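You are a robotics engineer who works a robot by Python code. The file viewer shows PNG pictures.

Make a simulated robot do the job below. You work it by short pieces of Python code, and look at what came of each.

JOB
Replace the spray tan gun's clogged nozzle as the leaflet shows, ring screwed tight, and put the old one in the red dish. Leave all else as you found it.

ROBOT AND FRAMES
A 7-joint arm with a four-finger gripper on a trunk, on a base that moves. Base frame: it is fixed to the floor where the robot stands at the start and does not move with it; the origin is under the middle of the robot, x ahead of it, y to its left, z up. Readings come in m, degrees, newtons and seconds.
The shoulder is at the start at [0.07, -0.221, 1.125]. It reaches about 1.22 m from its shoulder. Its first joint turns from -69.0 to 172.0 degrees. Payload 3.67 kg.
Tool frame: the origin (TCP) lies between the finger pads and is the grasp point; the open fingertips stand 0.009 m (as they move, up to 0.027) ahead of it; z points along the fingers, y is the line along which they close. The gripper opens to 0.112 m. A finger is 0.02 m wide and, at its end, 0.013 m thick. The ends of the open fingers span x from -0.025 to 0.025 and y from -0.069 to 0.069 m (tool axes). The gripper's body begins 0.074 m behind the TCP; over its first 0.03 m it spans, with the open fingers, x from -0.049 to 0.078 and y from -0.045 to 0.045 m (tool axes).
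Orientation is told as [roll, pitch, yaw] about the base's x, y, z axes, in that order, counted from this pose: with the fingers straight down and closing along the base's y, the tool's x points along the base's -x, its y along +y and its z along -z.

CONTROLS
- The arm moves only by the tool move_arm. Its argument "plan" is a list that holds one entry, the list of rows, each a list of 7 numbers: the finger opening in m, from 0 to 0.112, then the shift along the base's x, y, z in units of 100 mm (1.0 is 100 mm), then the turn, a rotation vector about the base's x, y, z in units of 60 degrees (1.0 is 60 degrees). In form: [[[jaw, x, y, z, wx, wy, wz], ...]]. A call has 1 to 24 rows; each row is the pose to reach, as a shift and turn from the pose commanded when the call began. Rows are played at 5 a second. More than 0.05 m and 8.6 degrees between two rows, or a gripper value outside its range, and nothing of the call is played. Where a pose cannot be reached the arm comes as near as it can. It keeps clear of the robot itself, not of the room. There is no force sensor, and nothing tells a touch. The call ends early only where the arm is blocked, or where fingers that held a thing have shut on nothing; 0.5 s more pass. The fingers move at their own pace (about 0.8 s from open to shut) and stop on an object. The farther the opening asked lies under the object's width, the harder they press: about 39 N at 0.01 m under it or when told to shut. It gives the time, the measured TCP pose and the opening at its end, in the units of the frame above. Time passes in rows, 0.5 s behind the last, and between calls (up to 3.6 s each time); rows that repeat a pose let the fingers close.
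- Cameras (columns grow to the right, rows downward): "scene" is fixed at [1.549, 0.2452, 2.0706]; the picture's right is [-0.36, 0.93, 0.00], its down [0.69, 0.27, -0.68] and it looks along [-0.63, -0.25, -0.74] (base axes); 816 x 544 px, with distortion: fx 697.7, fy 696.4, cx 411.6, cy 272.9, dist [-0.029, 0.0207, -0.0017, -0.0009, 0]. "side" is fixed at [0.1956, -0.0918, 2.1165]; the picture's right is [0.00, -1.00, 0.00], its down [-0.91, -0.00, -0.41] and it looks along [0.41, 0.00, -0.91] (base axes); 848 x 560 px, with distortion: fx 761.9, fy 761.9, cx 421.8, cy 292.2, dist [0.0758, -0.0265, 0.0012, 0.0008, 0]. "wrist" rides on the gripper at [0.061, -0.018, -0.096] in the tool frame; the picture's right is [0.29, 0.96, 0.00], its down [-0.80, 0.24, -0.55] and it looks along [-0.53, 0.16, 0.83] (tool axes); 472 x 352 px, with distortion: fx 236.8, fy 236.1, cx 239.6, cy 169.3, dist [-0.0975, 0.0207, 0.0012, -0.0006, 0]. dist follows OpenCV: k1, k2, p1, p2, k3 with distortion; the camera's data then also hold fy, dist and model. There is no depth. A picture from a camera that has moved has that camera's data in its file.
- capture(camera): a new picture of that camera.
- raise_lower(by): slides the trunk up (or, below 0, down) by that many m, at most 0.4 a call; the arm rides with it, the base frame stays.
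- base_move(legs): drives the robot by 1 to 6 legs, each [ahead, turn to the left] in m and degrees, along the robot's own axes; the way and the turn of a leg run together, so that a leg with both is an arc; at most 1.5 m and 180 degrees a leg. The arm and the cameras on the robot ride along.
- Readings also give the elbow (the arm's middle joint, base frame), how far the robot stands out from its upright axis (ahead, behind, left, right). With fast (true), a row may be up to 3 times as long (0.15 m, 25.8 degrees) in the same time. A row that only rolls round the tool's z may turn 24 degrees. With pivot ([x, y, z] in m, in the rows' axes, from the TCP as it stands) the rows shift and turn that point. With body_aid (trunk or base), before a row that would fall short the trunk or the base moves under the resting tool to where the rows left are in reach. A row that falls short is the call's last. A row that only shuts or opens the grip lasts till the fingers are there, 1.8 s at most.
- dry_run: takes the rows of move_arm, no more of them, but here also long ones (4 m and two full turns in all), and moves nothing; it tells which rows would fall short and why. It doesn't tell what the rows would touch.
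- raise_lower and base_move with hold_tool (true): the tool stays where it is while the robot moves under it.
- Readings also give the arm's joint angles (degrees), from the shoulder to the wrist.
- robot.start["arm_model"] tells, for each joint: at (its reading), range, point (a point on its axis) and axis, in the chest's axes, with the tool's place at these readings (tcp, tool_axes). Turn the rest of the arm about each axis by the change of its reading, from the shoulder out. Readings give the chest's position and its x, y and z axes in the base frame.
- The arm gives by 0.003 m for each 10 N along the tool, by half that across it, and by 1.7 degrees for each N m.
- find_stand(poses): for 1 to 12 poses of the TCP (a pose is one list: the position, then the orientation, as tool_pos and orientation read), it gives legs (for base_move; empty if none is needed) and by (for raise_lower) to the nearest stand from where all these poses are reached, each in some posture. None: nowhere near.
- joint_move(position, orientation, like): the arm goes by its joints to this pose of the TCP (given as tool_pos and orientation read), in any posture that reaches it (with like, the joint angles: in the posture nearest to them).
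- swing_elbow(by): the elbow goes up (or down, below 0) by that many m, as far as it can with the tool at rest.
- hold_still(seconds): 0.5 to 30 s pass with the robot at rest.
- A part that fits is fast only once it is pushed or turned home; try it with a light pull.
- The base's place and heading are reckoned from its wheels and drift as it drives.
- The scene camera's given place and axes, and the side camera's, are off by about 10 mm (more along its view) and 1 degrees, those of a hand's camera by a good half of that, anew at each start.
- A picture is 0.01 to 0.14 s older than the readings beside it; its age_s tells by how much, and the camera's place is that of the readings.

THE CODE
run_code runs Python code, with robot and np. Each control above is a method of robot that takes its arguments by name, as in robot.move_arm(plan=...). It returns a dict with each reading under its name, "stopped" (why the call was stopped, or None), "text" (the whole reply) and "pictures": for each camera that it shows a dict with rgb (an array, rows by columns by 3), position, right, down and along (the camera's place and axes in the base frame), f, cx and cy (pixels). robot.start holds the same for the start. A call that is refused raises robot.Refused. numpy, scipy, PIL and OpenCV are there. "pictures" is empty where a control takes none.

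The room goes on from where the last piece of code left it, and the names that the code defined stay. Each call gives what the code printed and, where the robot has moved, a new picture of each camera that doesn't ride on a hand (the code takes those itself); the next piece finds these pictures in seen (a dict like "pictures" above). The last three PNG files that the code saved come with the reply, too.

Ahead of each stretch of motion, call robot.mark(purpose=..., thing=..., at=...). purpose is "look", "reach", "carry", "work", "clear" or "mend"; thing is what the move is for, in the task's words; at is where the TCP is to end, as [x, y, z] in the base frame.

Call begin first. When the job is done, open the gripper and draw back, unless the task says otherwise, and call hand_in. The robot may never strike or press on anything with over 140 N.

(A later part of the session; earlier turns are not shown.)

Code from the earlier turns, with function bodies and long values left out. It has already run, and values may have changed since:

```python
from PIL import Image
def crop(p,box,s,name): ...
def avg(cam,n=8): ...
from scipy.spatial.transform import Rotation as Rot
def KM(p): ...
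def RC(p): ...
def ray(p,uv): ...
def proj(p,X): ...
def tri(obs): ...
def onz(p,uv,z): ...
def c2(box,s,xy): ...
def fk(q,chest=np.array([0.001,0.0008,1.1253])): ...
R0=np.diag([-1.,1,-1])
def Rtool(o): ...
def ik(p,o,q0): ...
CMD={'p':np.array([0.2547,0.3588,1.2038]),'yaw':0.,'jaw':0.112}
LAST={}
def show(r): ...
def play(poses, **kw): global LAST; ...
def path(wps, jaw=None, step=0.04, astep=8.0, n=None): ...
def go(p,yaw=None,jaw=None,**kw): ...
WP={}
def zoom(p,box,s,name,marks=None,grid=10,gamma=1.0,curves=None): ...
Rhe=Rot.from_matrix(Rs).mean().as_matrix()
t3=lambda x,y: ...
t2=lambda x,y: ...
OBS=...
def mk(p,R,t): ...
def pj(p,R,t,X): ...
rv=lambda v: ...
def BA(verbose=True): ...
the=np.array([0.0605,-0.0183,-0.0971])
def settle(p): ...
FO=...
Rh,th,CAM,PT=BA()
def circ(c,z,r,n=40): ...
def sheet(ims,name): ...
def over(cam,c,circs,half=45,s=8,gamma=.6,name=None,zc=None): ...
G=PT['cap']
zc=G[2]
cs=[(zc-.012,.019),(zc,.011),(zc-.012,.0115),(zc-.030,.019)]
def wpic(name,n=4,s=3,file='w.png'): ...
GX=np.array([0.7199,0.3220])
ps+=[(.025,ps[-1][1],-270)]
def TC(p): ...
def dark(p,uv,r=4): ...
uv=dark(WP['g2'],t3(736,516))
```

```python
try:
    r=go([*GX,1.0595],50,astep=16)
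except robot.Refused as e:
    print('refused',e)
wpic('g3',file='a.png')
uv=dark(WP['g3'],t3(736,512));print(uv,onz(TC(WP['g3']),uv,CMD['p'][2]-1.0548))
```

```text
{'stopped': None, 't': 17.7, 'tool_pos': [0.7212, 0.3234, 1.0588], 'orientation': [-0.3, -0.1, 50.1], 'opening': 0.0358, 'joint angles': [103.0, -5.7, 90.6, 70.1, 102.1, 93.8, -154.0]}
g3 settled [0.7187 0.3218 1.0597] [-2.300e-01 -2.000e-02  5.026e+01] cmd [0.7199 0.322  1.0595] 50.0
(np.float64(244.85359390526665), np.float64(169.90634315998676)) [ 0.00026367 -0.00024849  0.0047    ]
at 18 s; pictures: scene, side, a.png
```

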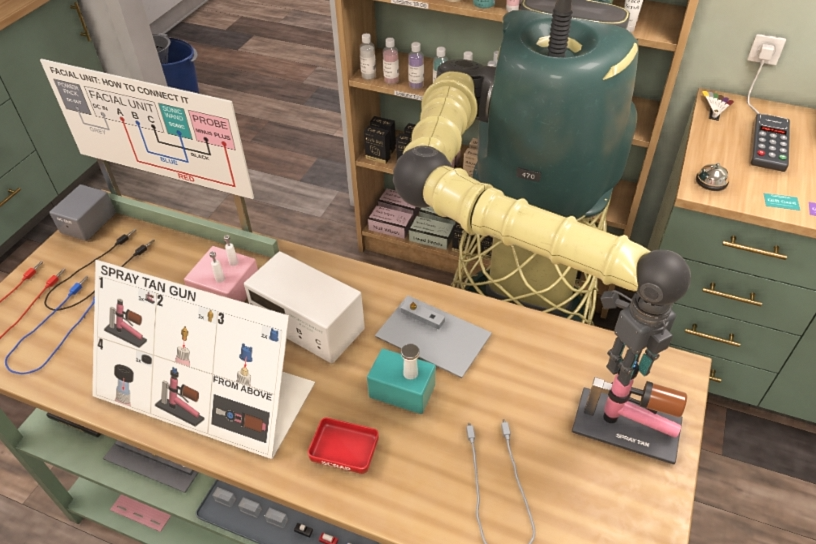

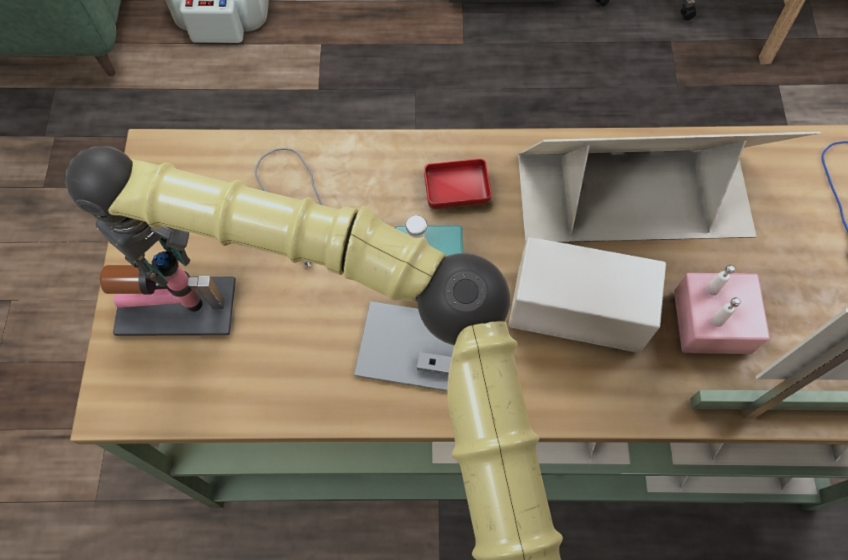

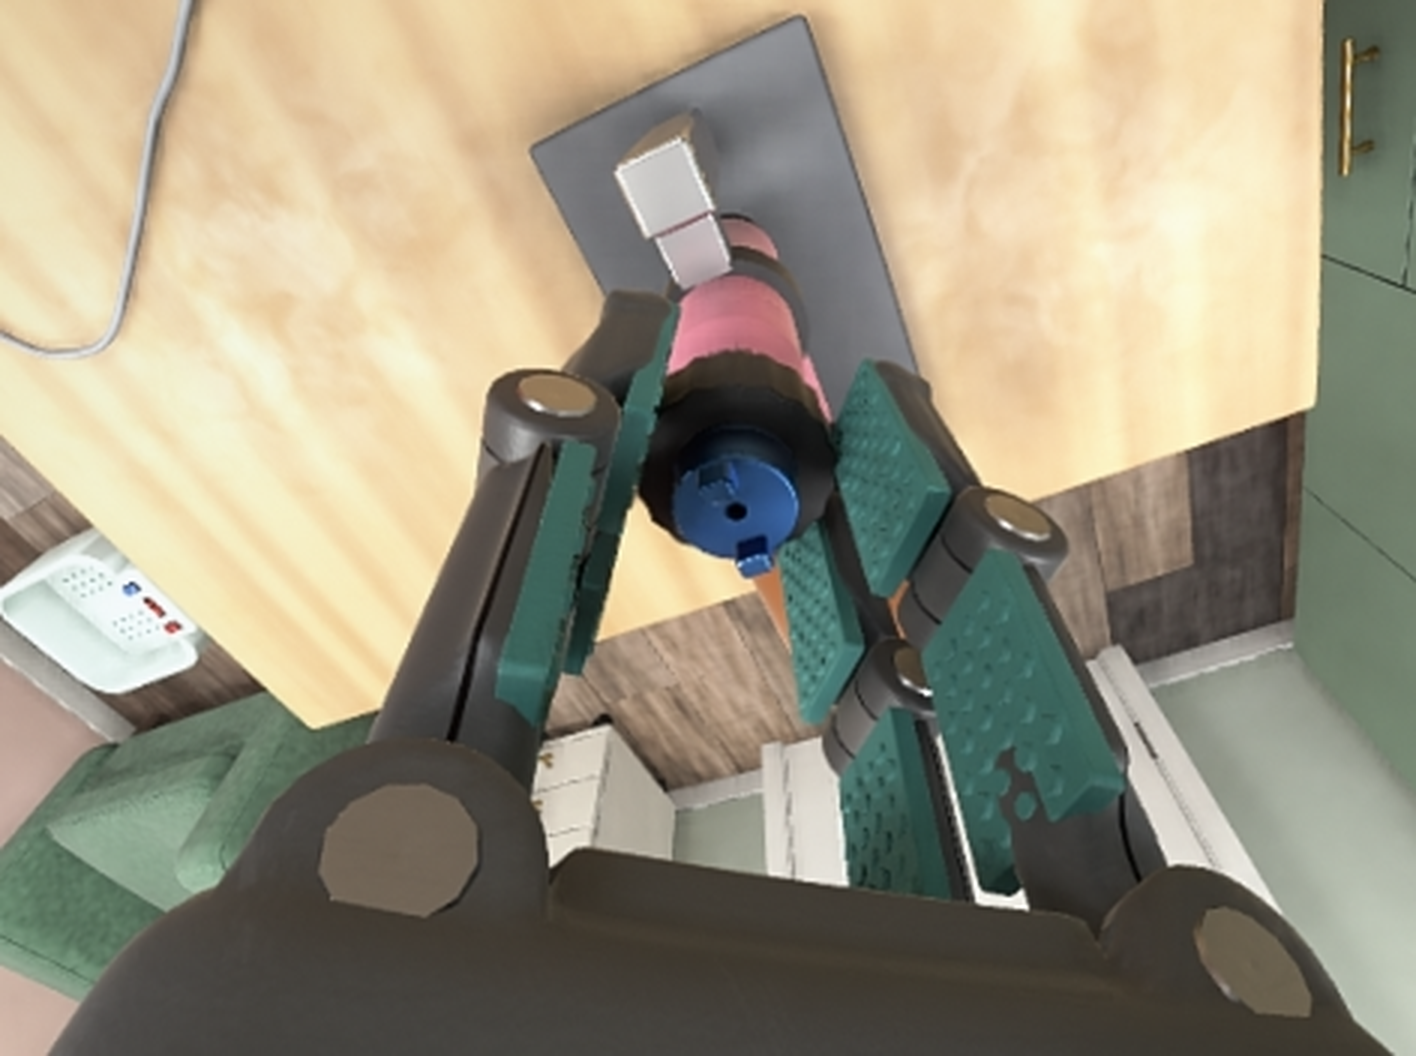

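```python
OBS['cap']['g2']=dark(WP['g2'],t3(736,516));OBS['cap']['g3']=uv
def capz(name,guess=(245,170),x0=.0007):
    uv=dark(WP[name],guess);uv=dark(WP[name],uv);o,d=ray(TC(WP[name]),uv);X=o+d*(x0-o[0])/d[0];print('cap hole',np.round(uv,2),'tool',(X*1000).round(2));return uv
for n in ['g1','g2','g3']:capz(n)
r=go([*GX,1.0615],58,n=2)
wpic('g4',file='a.png');capz('g4',(245,169))
```

```text
cap hole [245.04 171.9 ] tool [ 0.7  -0.33  2.25]
cap hole [245.12 171.72] tool [ 0.7  -0.28  2.42]
cap hole [244.85 169.91] tool [ 0.7  -0.39  4.02]
{'stopped': None, 't': 18.3, 'tool_pos': [0.7211, 0.3234, 1.0588], 'orientation': [-0.3, 0.0, 57.7], 'opening': 0.0358, 'joint angles': [102.8, -5.7, 91.0, 70.1, 101.8, 94.1, -161.4]}
g4 settled [0.7205 0.3224 1.0589] [-2.400e-01 -4.000e-02  5.768e+01] cmd [0.7199 0.322  1.0615] 58.0
cap hole [244.87 170.05] tool [ 0.7  -0.39  3.89]
at 18 s; pictures: scene, side, a.png
```

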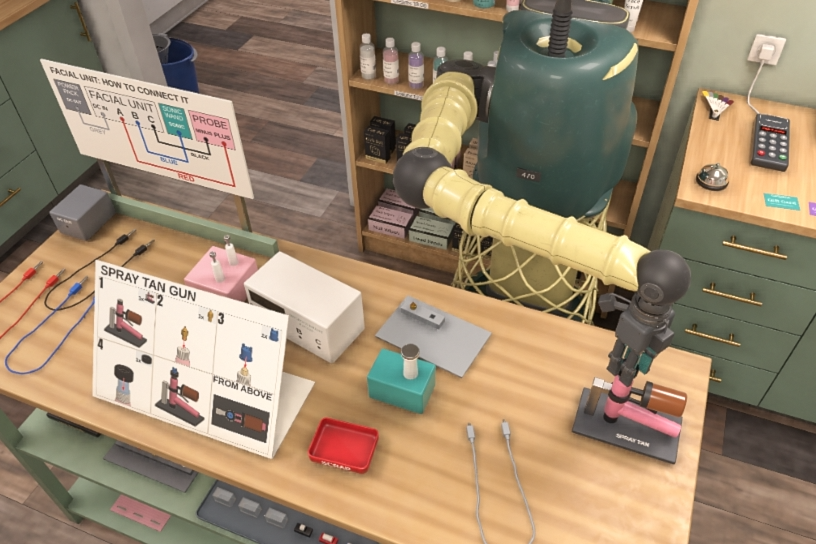

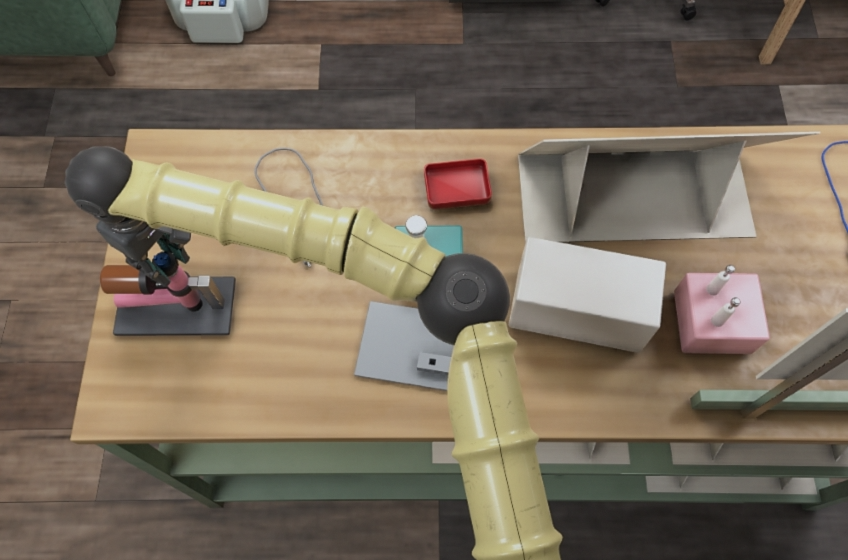

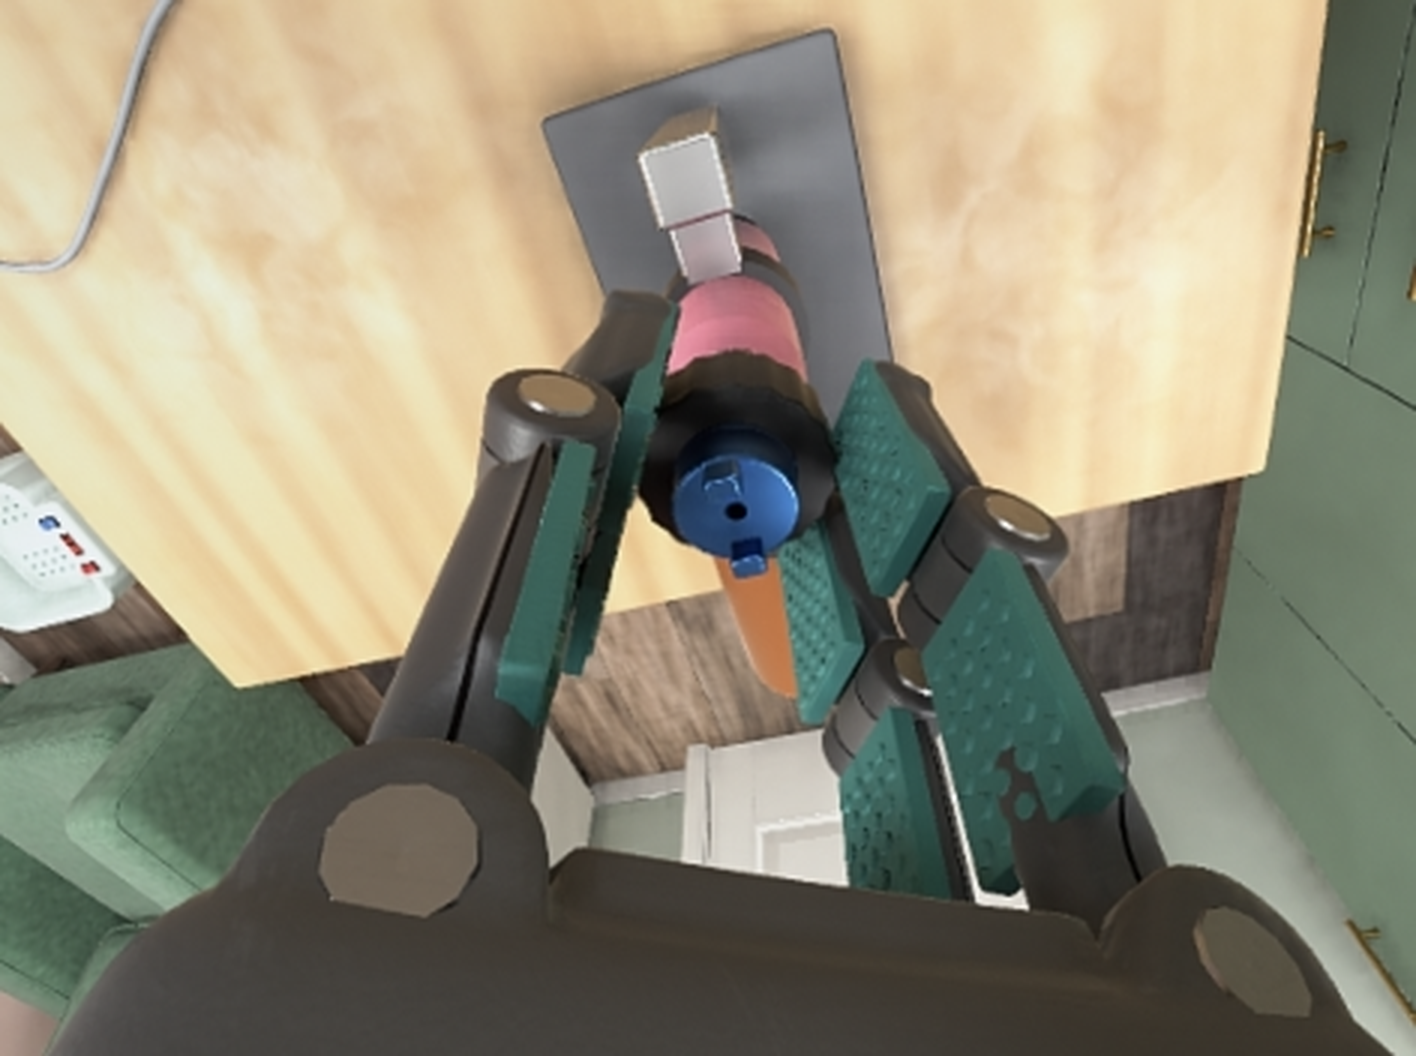

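```python
robot.mark(purpose='work',thing='ring (wind back and grip again to unscrew)',at=[*GX,1.0588])
p=np.r_[GX,1.0588]
ps=[(.052,p,58)]+[(.052,p,y) for y in np.linspace(58,-270,16)[1:]]+[(.052,p,-270),(.025,p,-270)]
ps.insert(0,(.052,CMD['p'].copy(),58));ps.pop(1)
r=play(ps);wpic('h1',file='a.png');capz('h1')
```

```text
Traceback (most recent call last):
  File "code16", line 6, in <module>
    r=play(ps);wpic('h1',file='a.png');capz('h1')
  File "code5", line 10, in play
    r=robot.move_arm(plan=[rows],**kw)
Refused: row 2 steps farther than a row can; nothing moved
at 18 s; pictures: scene, side
```

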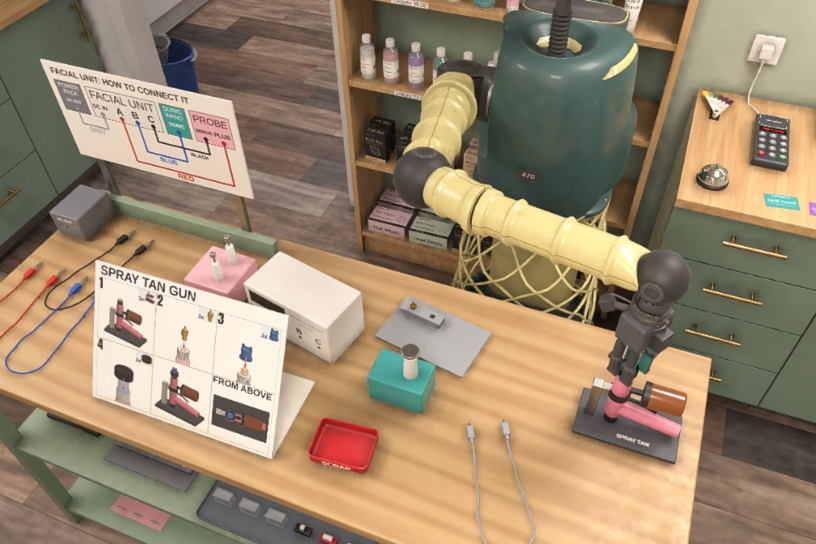

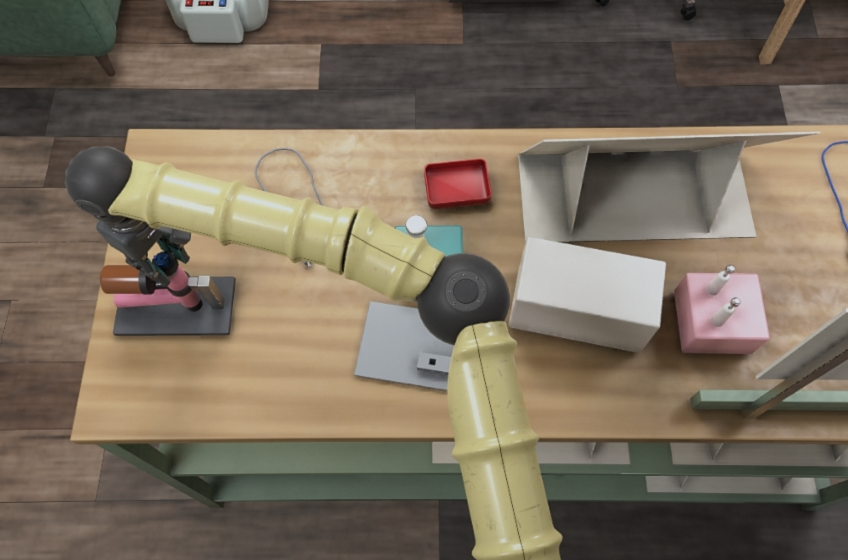

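```python
CMD['jaw']=.052
ps=[(.052,CMD['p'].copy(),58)]+path([(p,-270)],astep=22)+[(.052,p,-270),(.025,p,-270)]
r=play(ps);wpic('h1',file='a.png');capz('h1')
```

```text
{'stopped': None, 't': 23.4, 'tool_pos': [0.721, 0.3233, 1.0589], 'orientation': [0.2, 0.1, 89.7], 'opening': 0.0352, 'joint angles': [125.5, -12.1, 57.9, 69.8, 139.1, 72.3, 153.5]}
h1 settled [0.7196 0.3232 1.0594] [ 0.17  0.11 89.75] cmd [0.7199 0.322  1.0588] -270.0
cap hole [245.14 170.05] tool [ 0.7  -0.24  3.95]
at 23 s; pictures: scene, side, a.png
```

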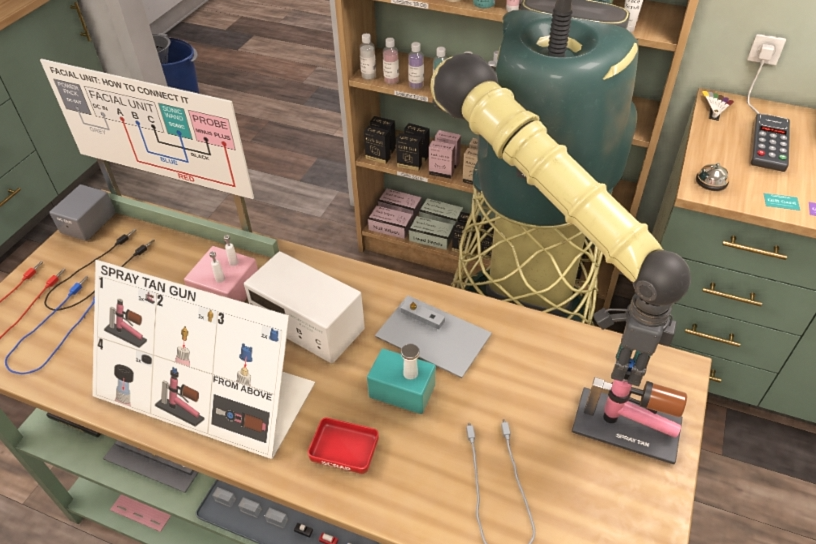

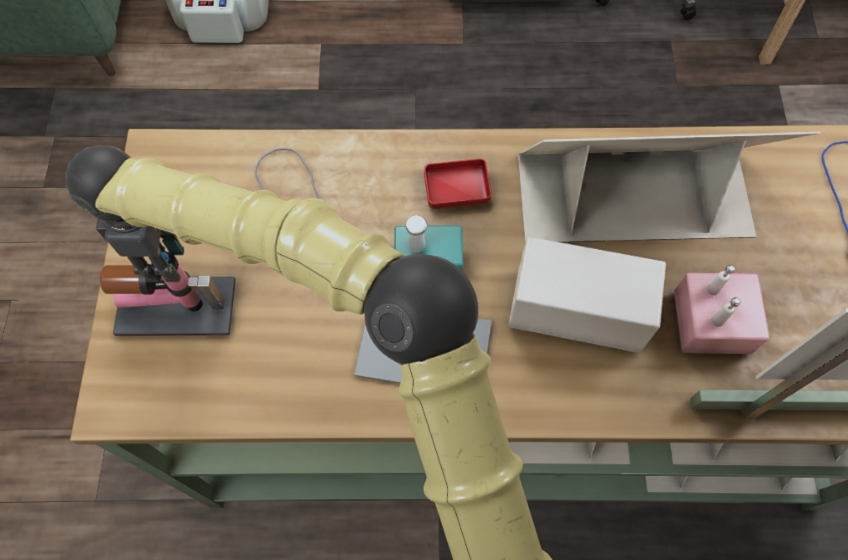

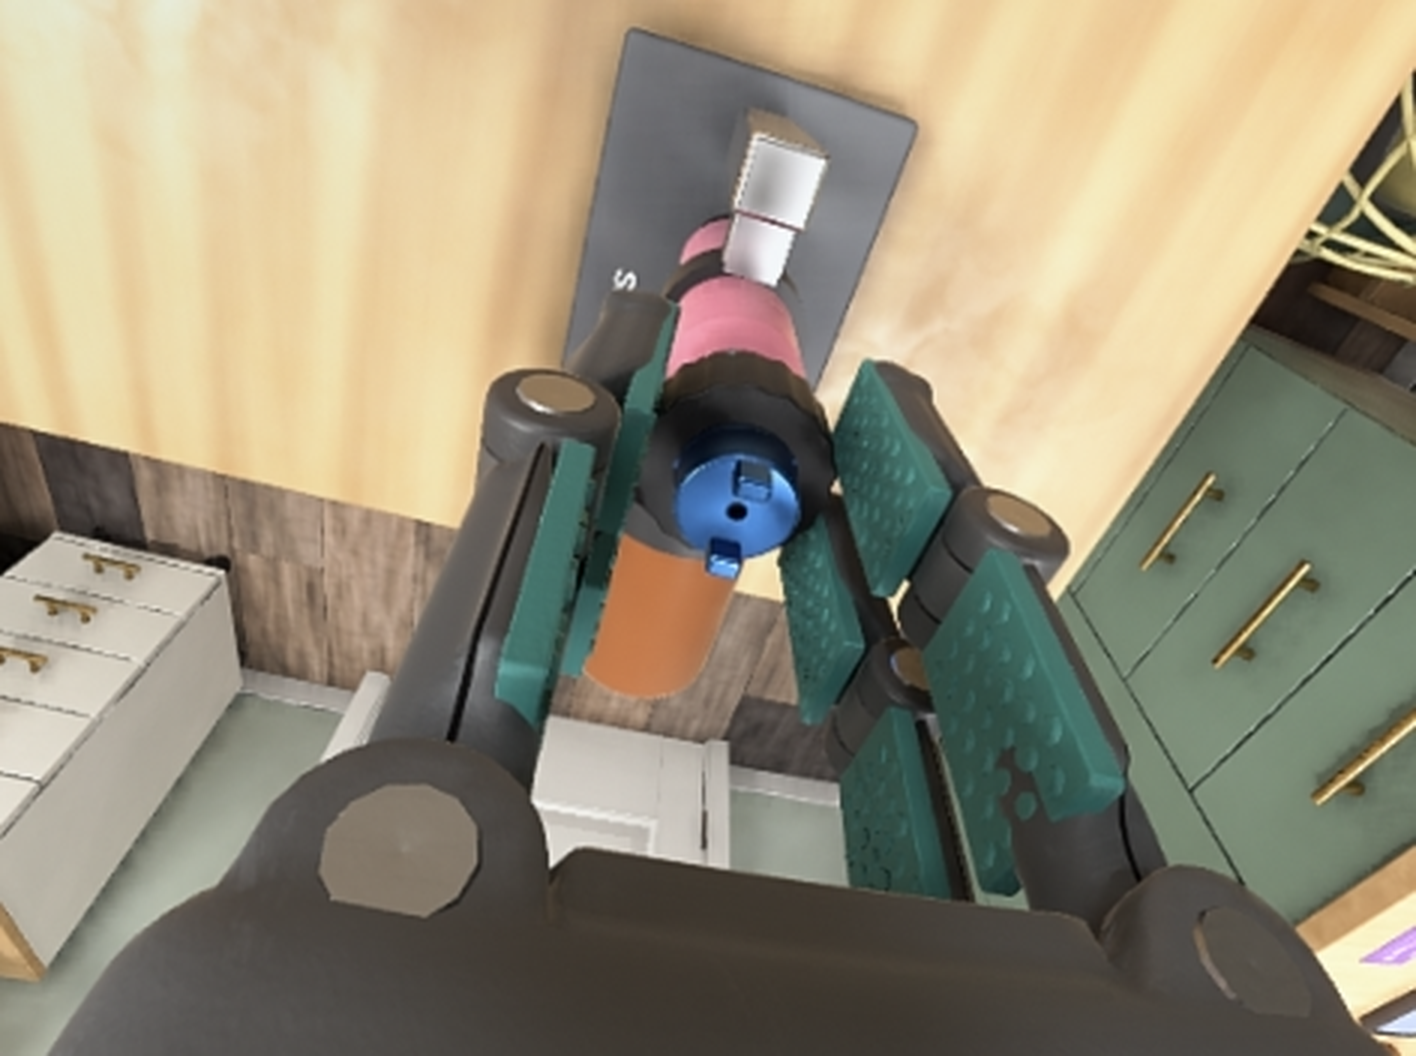

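```python
robot.mark(purpose='work',thing='ring (unscrew)',at=[*GX,1.063])
r=go([*GX,1.0613],-100,astep=17)
wpic('h2',file='a.png');capz('h2',(245,169))
```

```text
{'stopped': None, 't': 25.8, 'tool_pos': [0.7196, 0.3227, 1.0613], 'orientation': [0.3, 0.0, -99.8], 'opening': 0.0352, 'joint angles': [110.3, -6.2, 80.5, 70.1, 112.8, 86.4, -6.3]}
h2 settled [0.7198 0.3216 1.0598] [ 1.300e-01  4.000e-02 -9.985e+01] cmd [0.7199 0.322  1.0613] -100.0
cap hole [244.71 169.47] tool [ 0.7  -0.47  4.39]
at 26 s; pictures: scene, side, a.png
```

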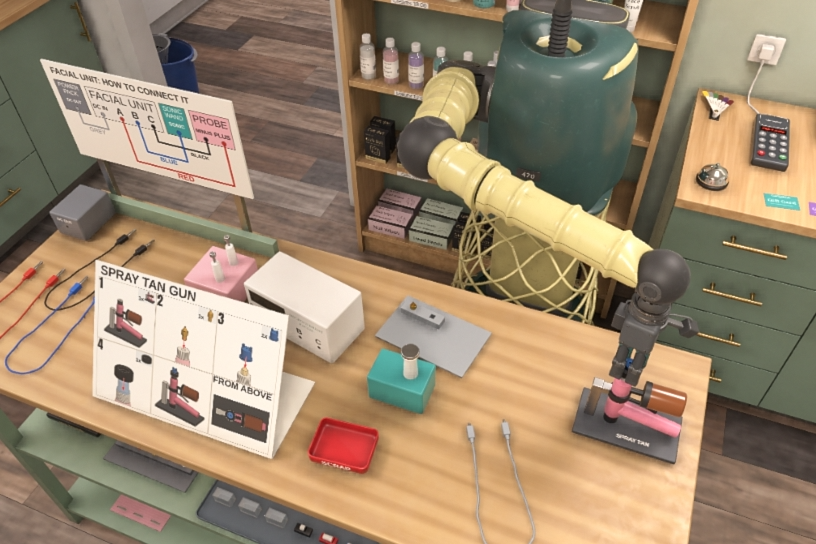

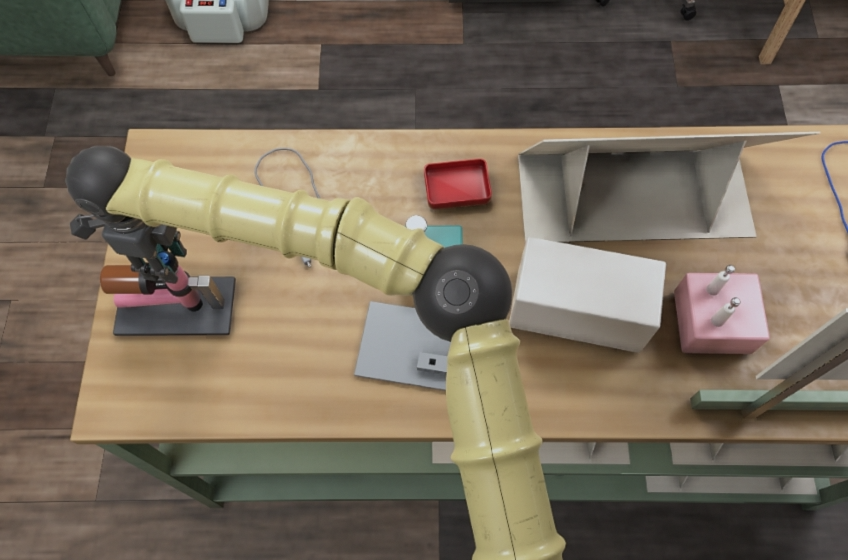

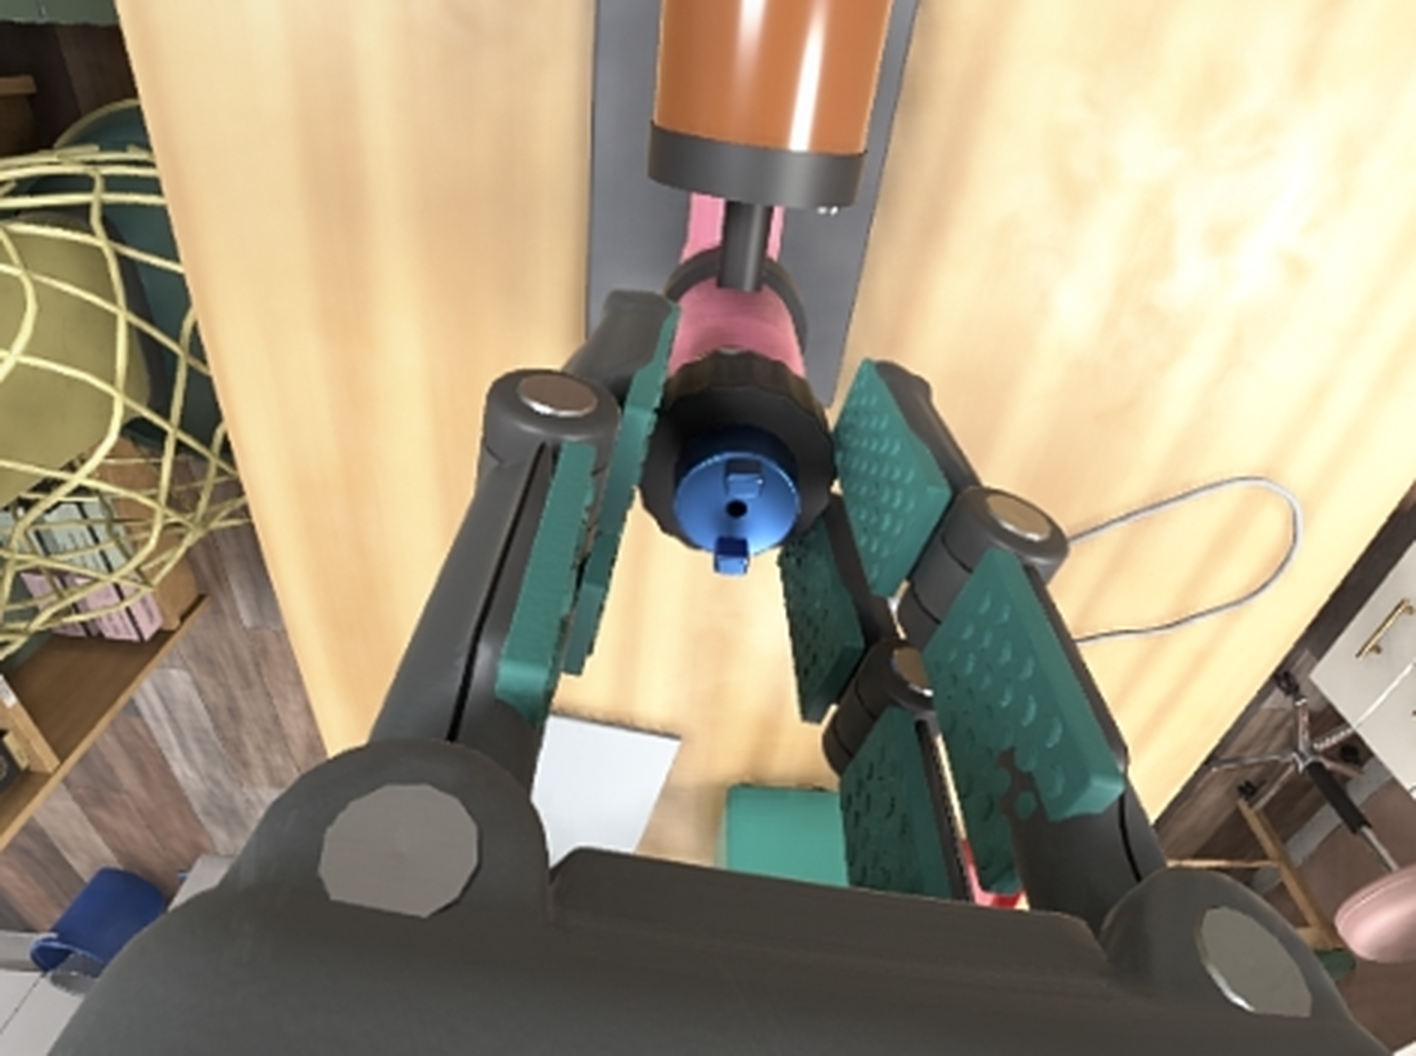

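```python
r=go([*GX,1.0632],56,astep=17)
wpic('h3',file='a.png');capz('h3',(245,168))
```

```text
{'stopped': None, 't': 28.2, 'tool_pos': [0.7206, 0.3224, 1.0607], 'orientation': [0.3, 0.0, 56.1], 'opening': 0.0352, 'joint angles': [102.6, -5.6, 91.4, 69.9, 101.9, 94.3, -159.8]}
h3 settled [0.7202 0.3207 1.0607] [ 0.23  0.12 55.94] cmd [0.7199 0.322  1.0632] 56.0
cap hole [245.1  168.31] tool [ 0.7  -0.24  5.57]
at 28 s; pictures: scene, side, a.png
```

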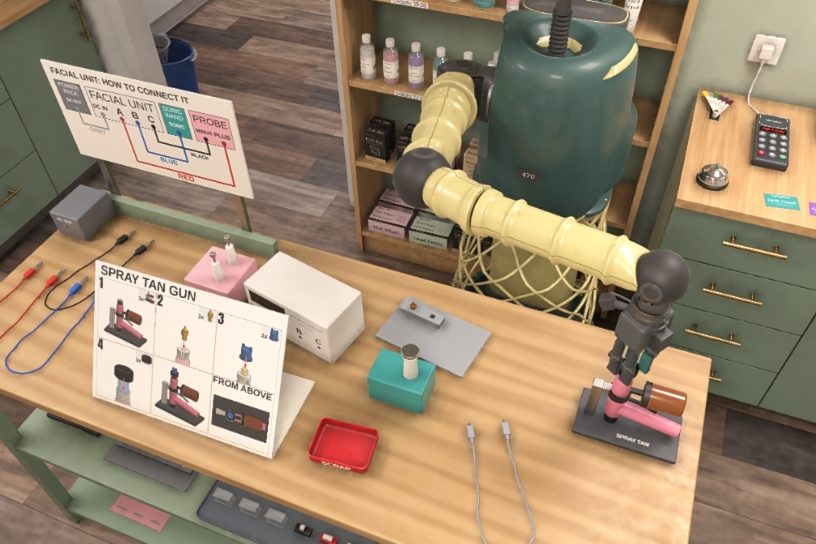

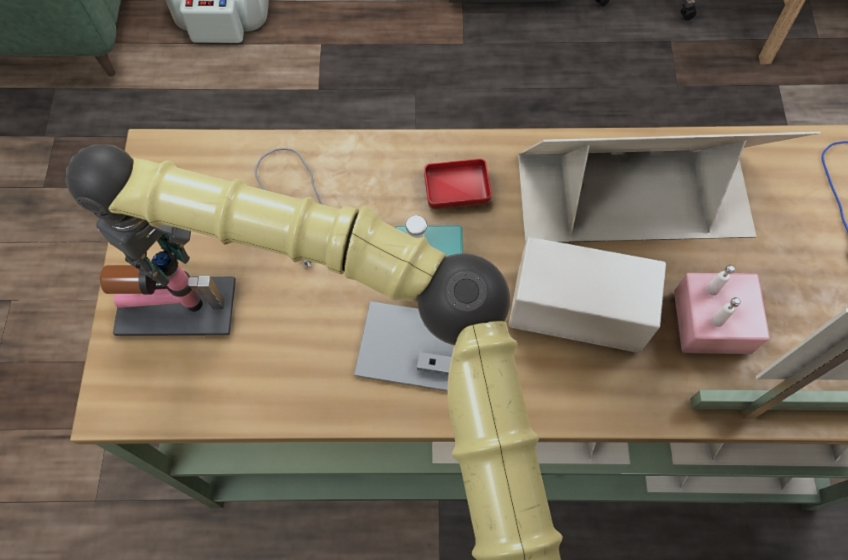

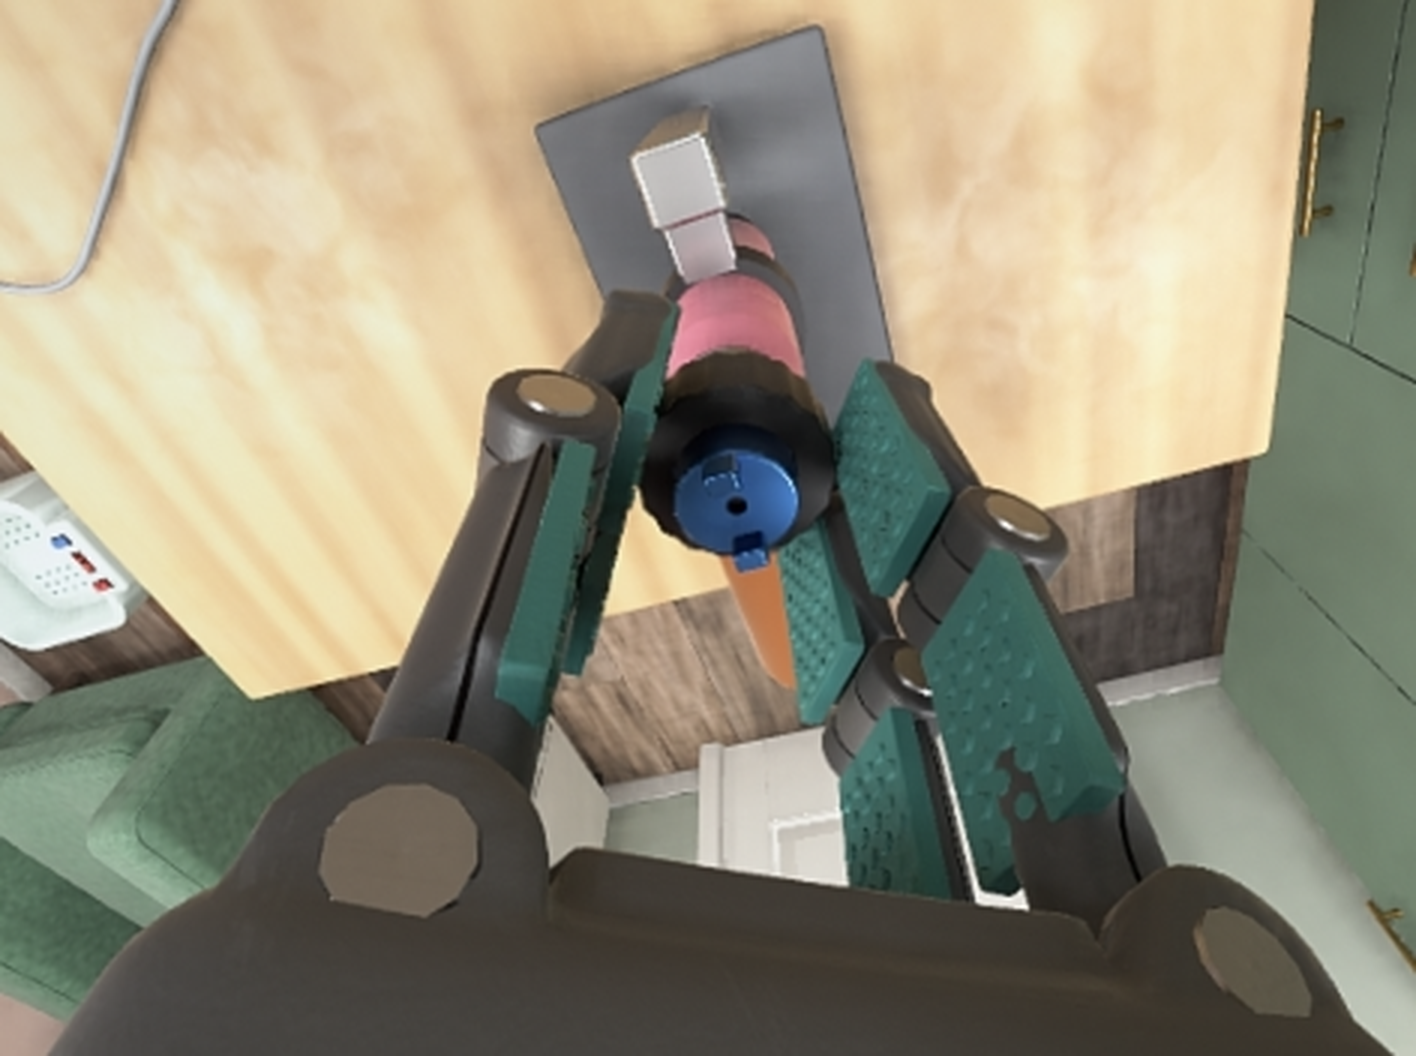

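```python
robot.mark(purpose='work',thing='ring (wind back and grip again to unscrew)',at=[*GX,1.0606])
p=np.r_[GX,1.0606];CMD['jaw']=.052
ps=[(.052,CMD['p'].copy(),56)]+path([(p,-270)],astep=22)+[(.052,p,-270),(.025,p,-270)]
r=play(ps);wpic('i1',file=None);capz('i1',(245,168))
robot.mark(purpose='work',thing='ring (unscrew)',at=[*GX,1.0637])
r=go([*GX,1.0637],-100,astep=15)
wpic('i2',file='a.png');capz('i2',(245,166))
```

```text
{'stopped': None, 't': 32.8, 'tool_pos': [0.7199, 0.3223, 1.0614], 'orientation': [-0.2, -0.1, 89.8], 'opening': 0.0363, 'joint angles': [125.3, -11.7, 58.9, 70.0, 137.9, 72.4, 154.1]}
i1 settled [0.7193 0.3228 1.0618] [-0.22 -0.17 89.81] cmd [0.7199 0.322  1.0606] -270.0
cap hole [245.34 166.84] tool [ 0.7  -0.08  7.02]
{'stopped': None, 't': 35.6, 'tool_pos': [0.72, 0.3227, 1.0627], 'orientation': [-0.1, -0.2, -100.0], 'opening': 0.0363, 'joint angles': [110.1, -6.2, 81.0, 69.8, 112.7, 87.2, -6.1]}
i2 settled [0.7201 0.3211 1.0611] [ 1.0000e-02 -3.0000e-01 -1.0001e+02] cmd [0.7199 0.322  1.0637] -100.0
cap hole [245.   166.44] tool [ 0.7  -0.26  7.32]
at 36 s; pictures: scene, side, a.png
```

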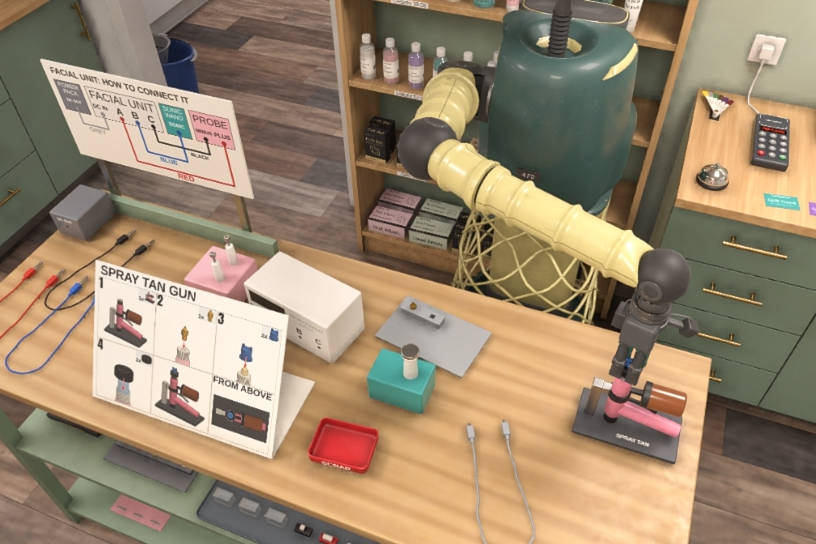

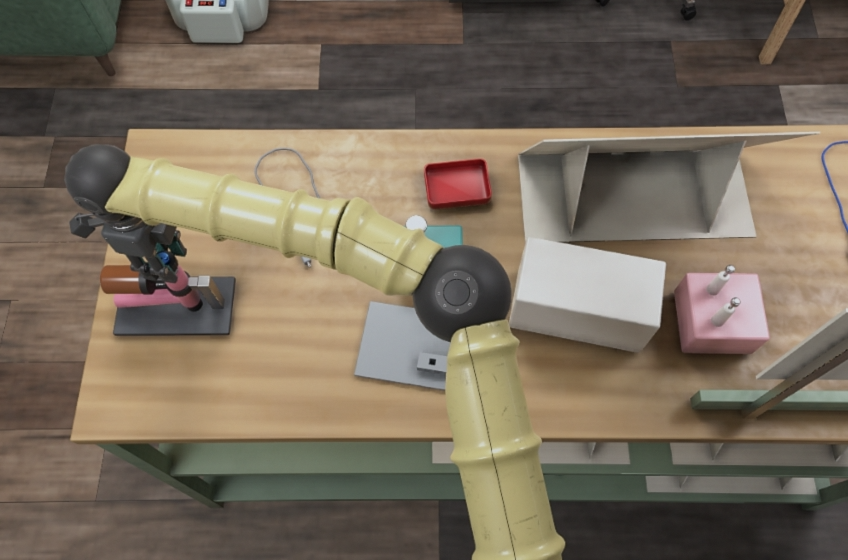

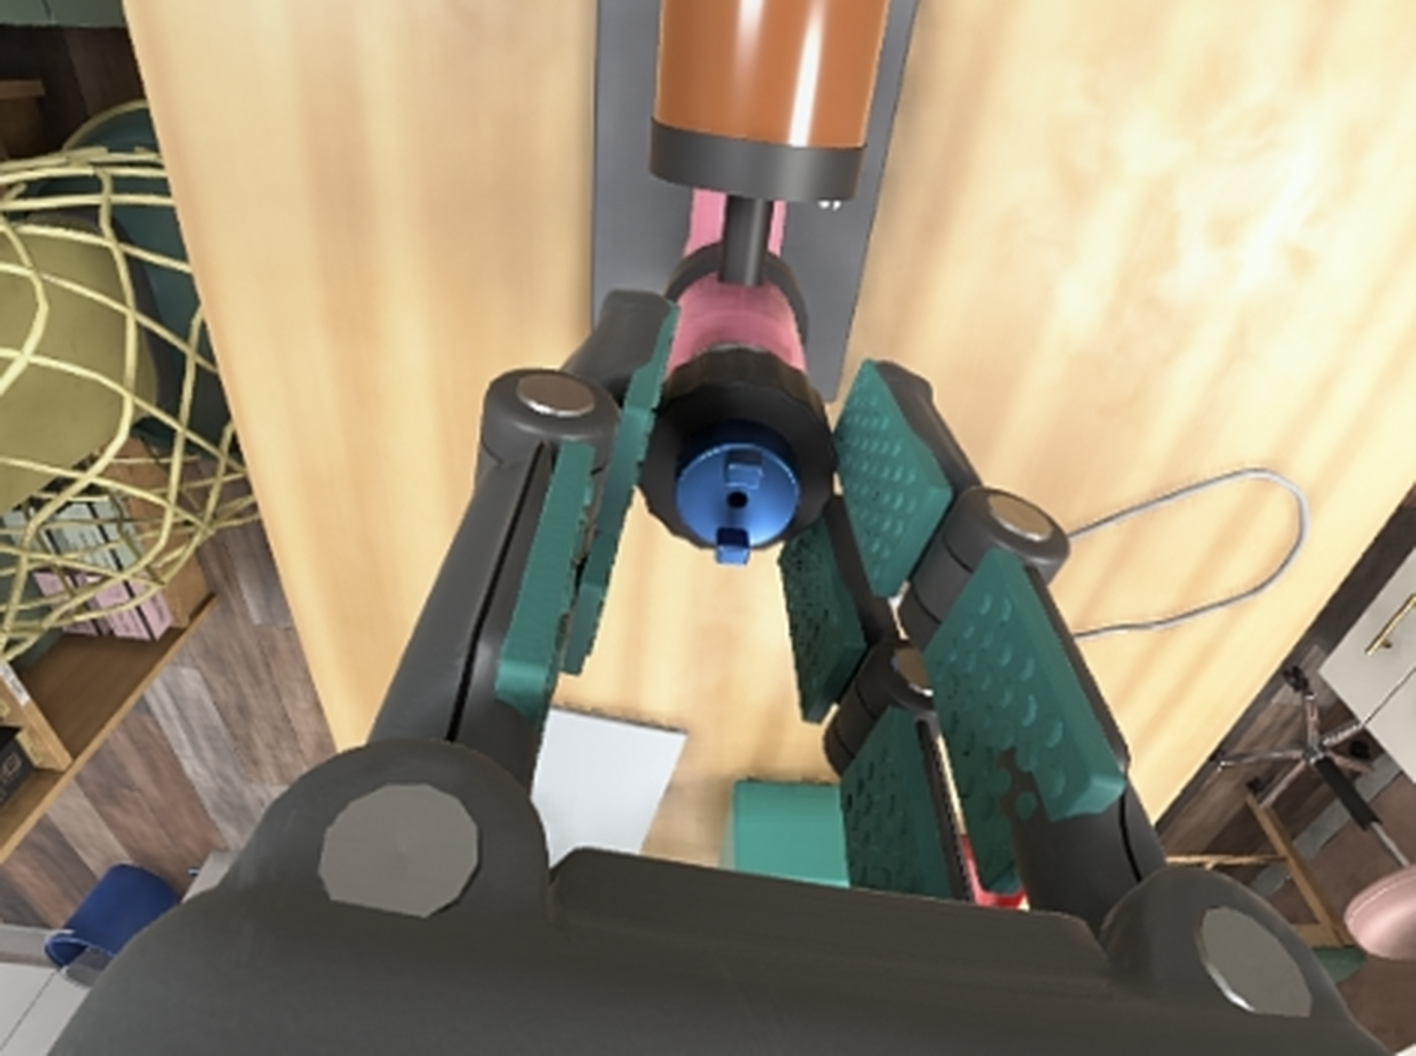

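```python
r=go([*GX,1.0660],56,astep=15)
wpic('i3',file='a.png');capz('i3',(245,164))
```

```text
{'stopped': None, 't': 38.1, 'tool_pos': [0.7196, 0.3229, 1.0635], 'orientation': [-0.1, -0.3, 56.1], 'opening': 0.0363, 'joint angles': [102.7, -5.6, 91.7, 70.0, 101.6, 94.5, -159.9]}
i3 settled [0.7204 0.3227 1.0625] [-0.09 -0.3  56.21] cmd [0.7199 0.322  1.066 ] 56.0
cap hole [245.24 165.22] tool [ 0.7  -0.11  8.57]
at 38 s; pictures: scene, side, a.png
```

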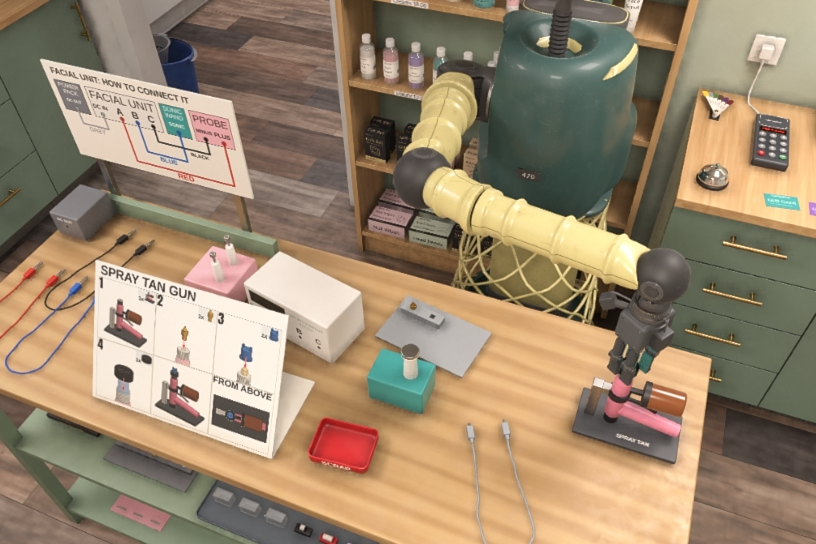

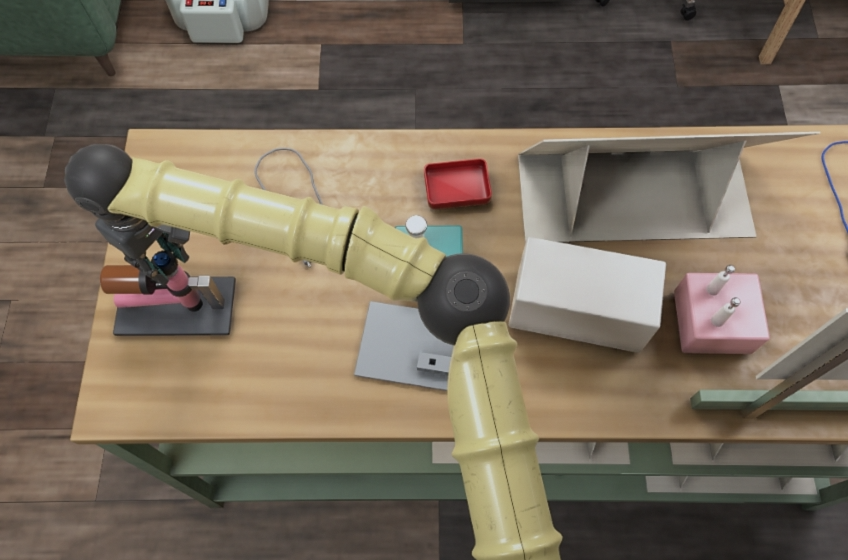

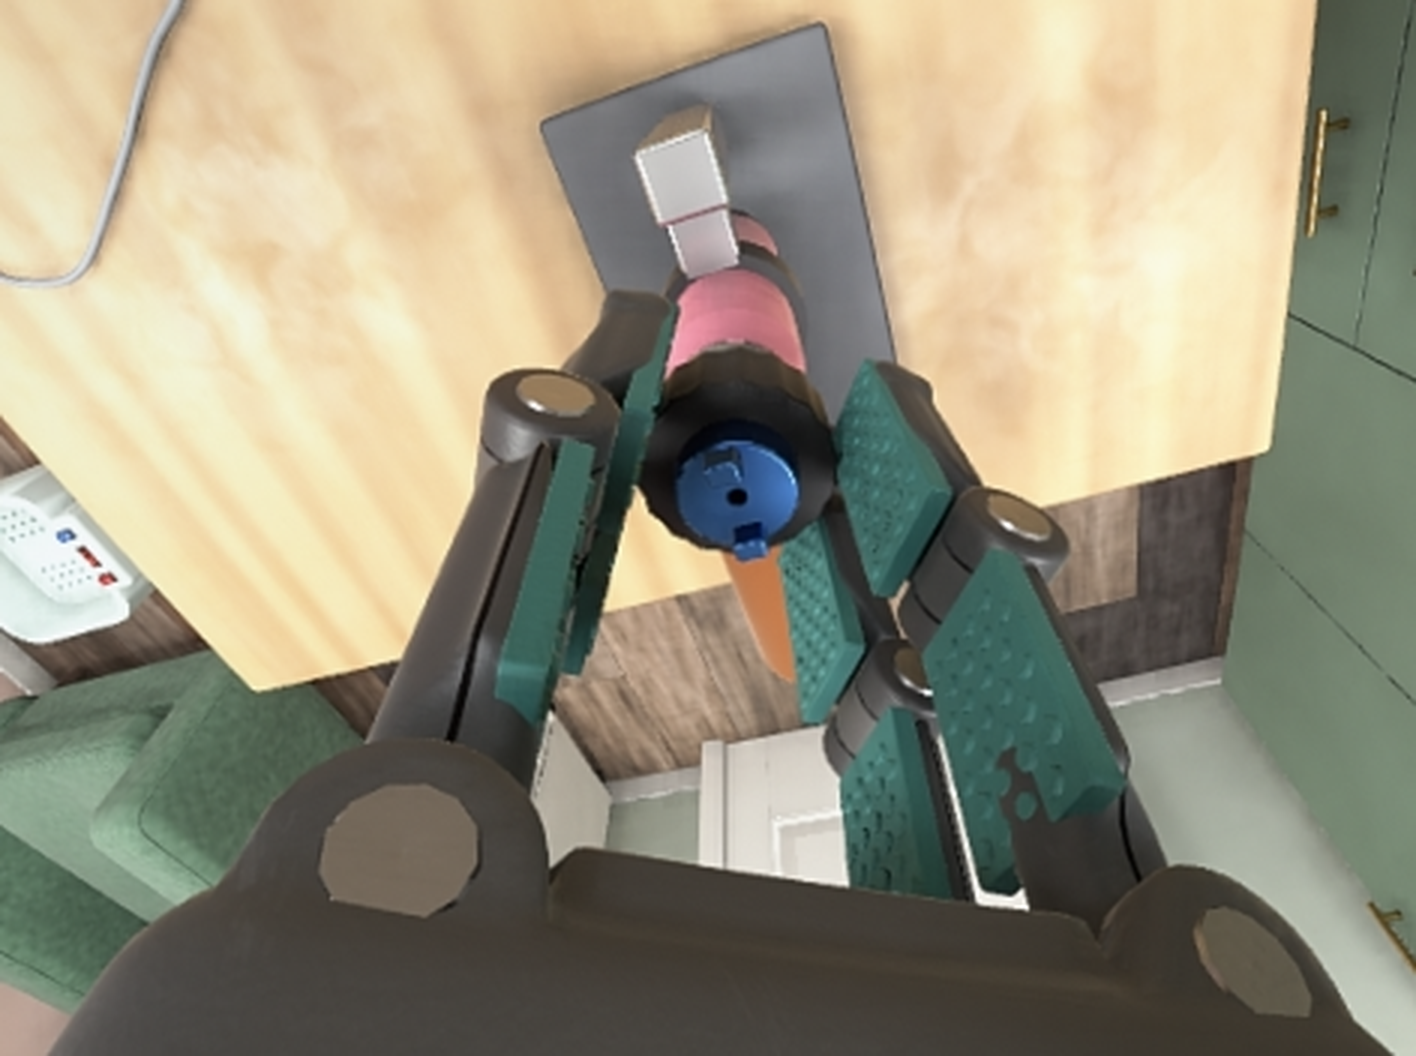

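```python
robot.mark(purpose='work',thing='ring (wind back and grip again to unscrew)',at=[*GX,1.0624])
p=np.r_[GX,1.0624];CMD['jaw']=.052
ps=[(.052,CMD['p'].copy(),56)]+path([(p,-270)],astep=22)+[(.052,p,-270),(.025,p,-270)]
r=play(ps);wpic('j1',file=None);capz('j1',(245,166))
robot.mark(purpose='work',thing='ring (unscrew)',at=[*GX,1.066])
r=go([*GX,1.0660],-90,astep=15)
wpic('j2',file='a.png');capz('j2',(245,163))
```

```text
{'stopped': None, 't': 42.9, 'tool_pos': [0.7204, 0.3218, 1.0631], 'orientation': [0.0, -0.2, 89.8], 'opening': 0.0363, 'joint angles': [124.6, -11.1, 60.0, 70.0, 136.7, 73.3, 154.5]}
j1 settled [0.7194 0.3204 1.0632] [ 3.e-02 -1.e-01  9.e+01] cmd [0.7199 0.322  1.0624] -270.0
cap hole [244.36 167.32] tool [ 0.7  -0.63  6.32]
{'stopped': None, 't': 45.8, 'tool_pos': [0.7194, 0.3217, 1.0668], 'orientation': [0.0, 0.1, -89.8], 'opening': 0.0363, 'joint angles': [109.4, -5.9, 82.7, 70.0, 111.2, 88.0, -15.8]}
j2 settled [0.7193 0.3212 1.0659] [  0.17   0.22 -89.82] cmd [0.7199 0.322  1.066 ] -90.0
cap hole [244.94 164.23] tool [ 0.7  -0.26  9.47]
at 46 s; pictures: scene, side, a.png
```

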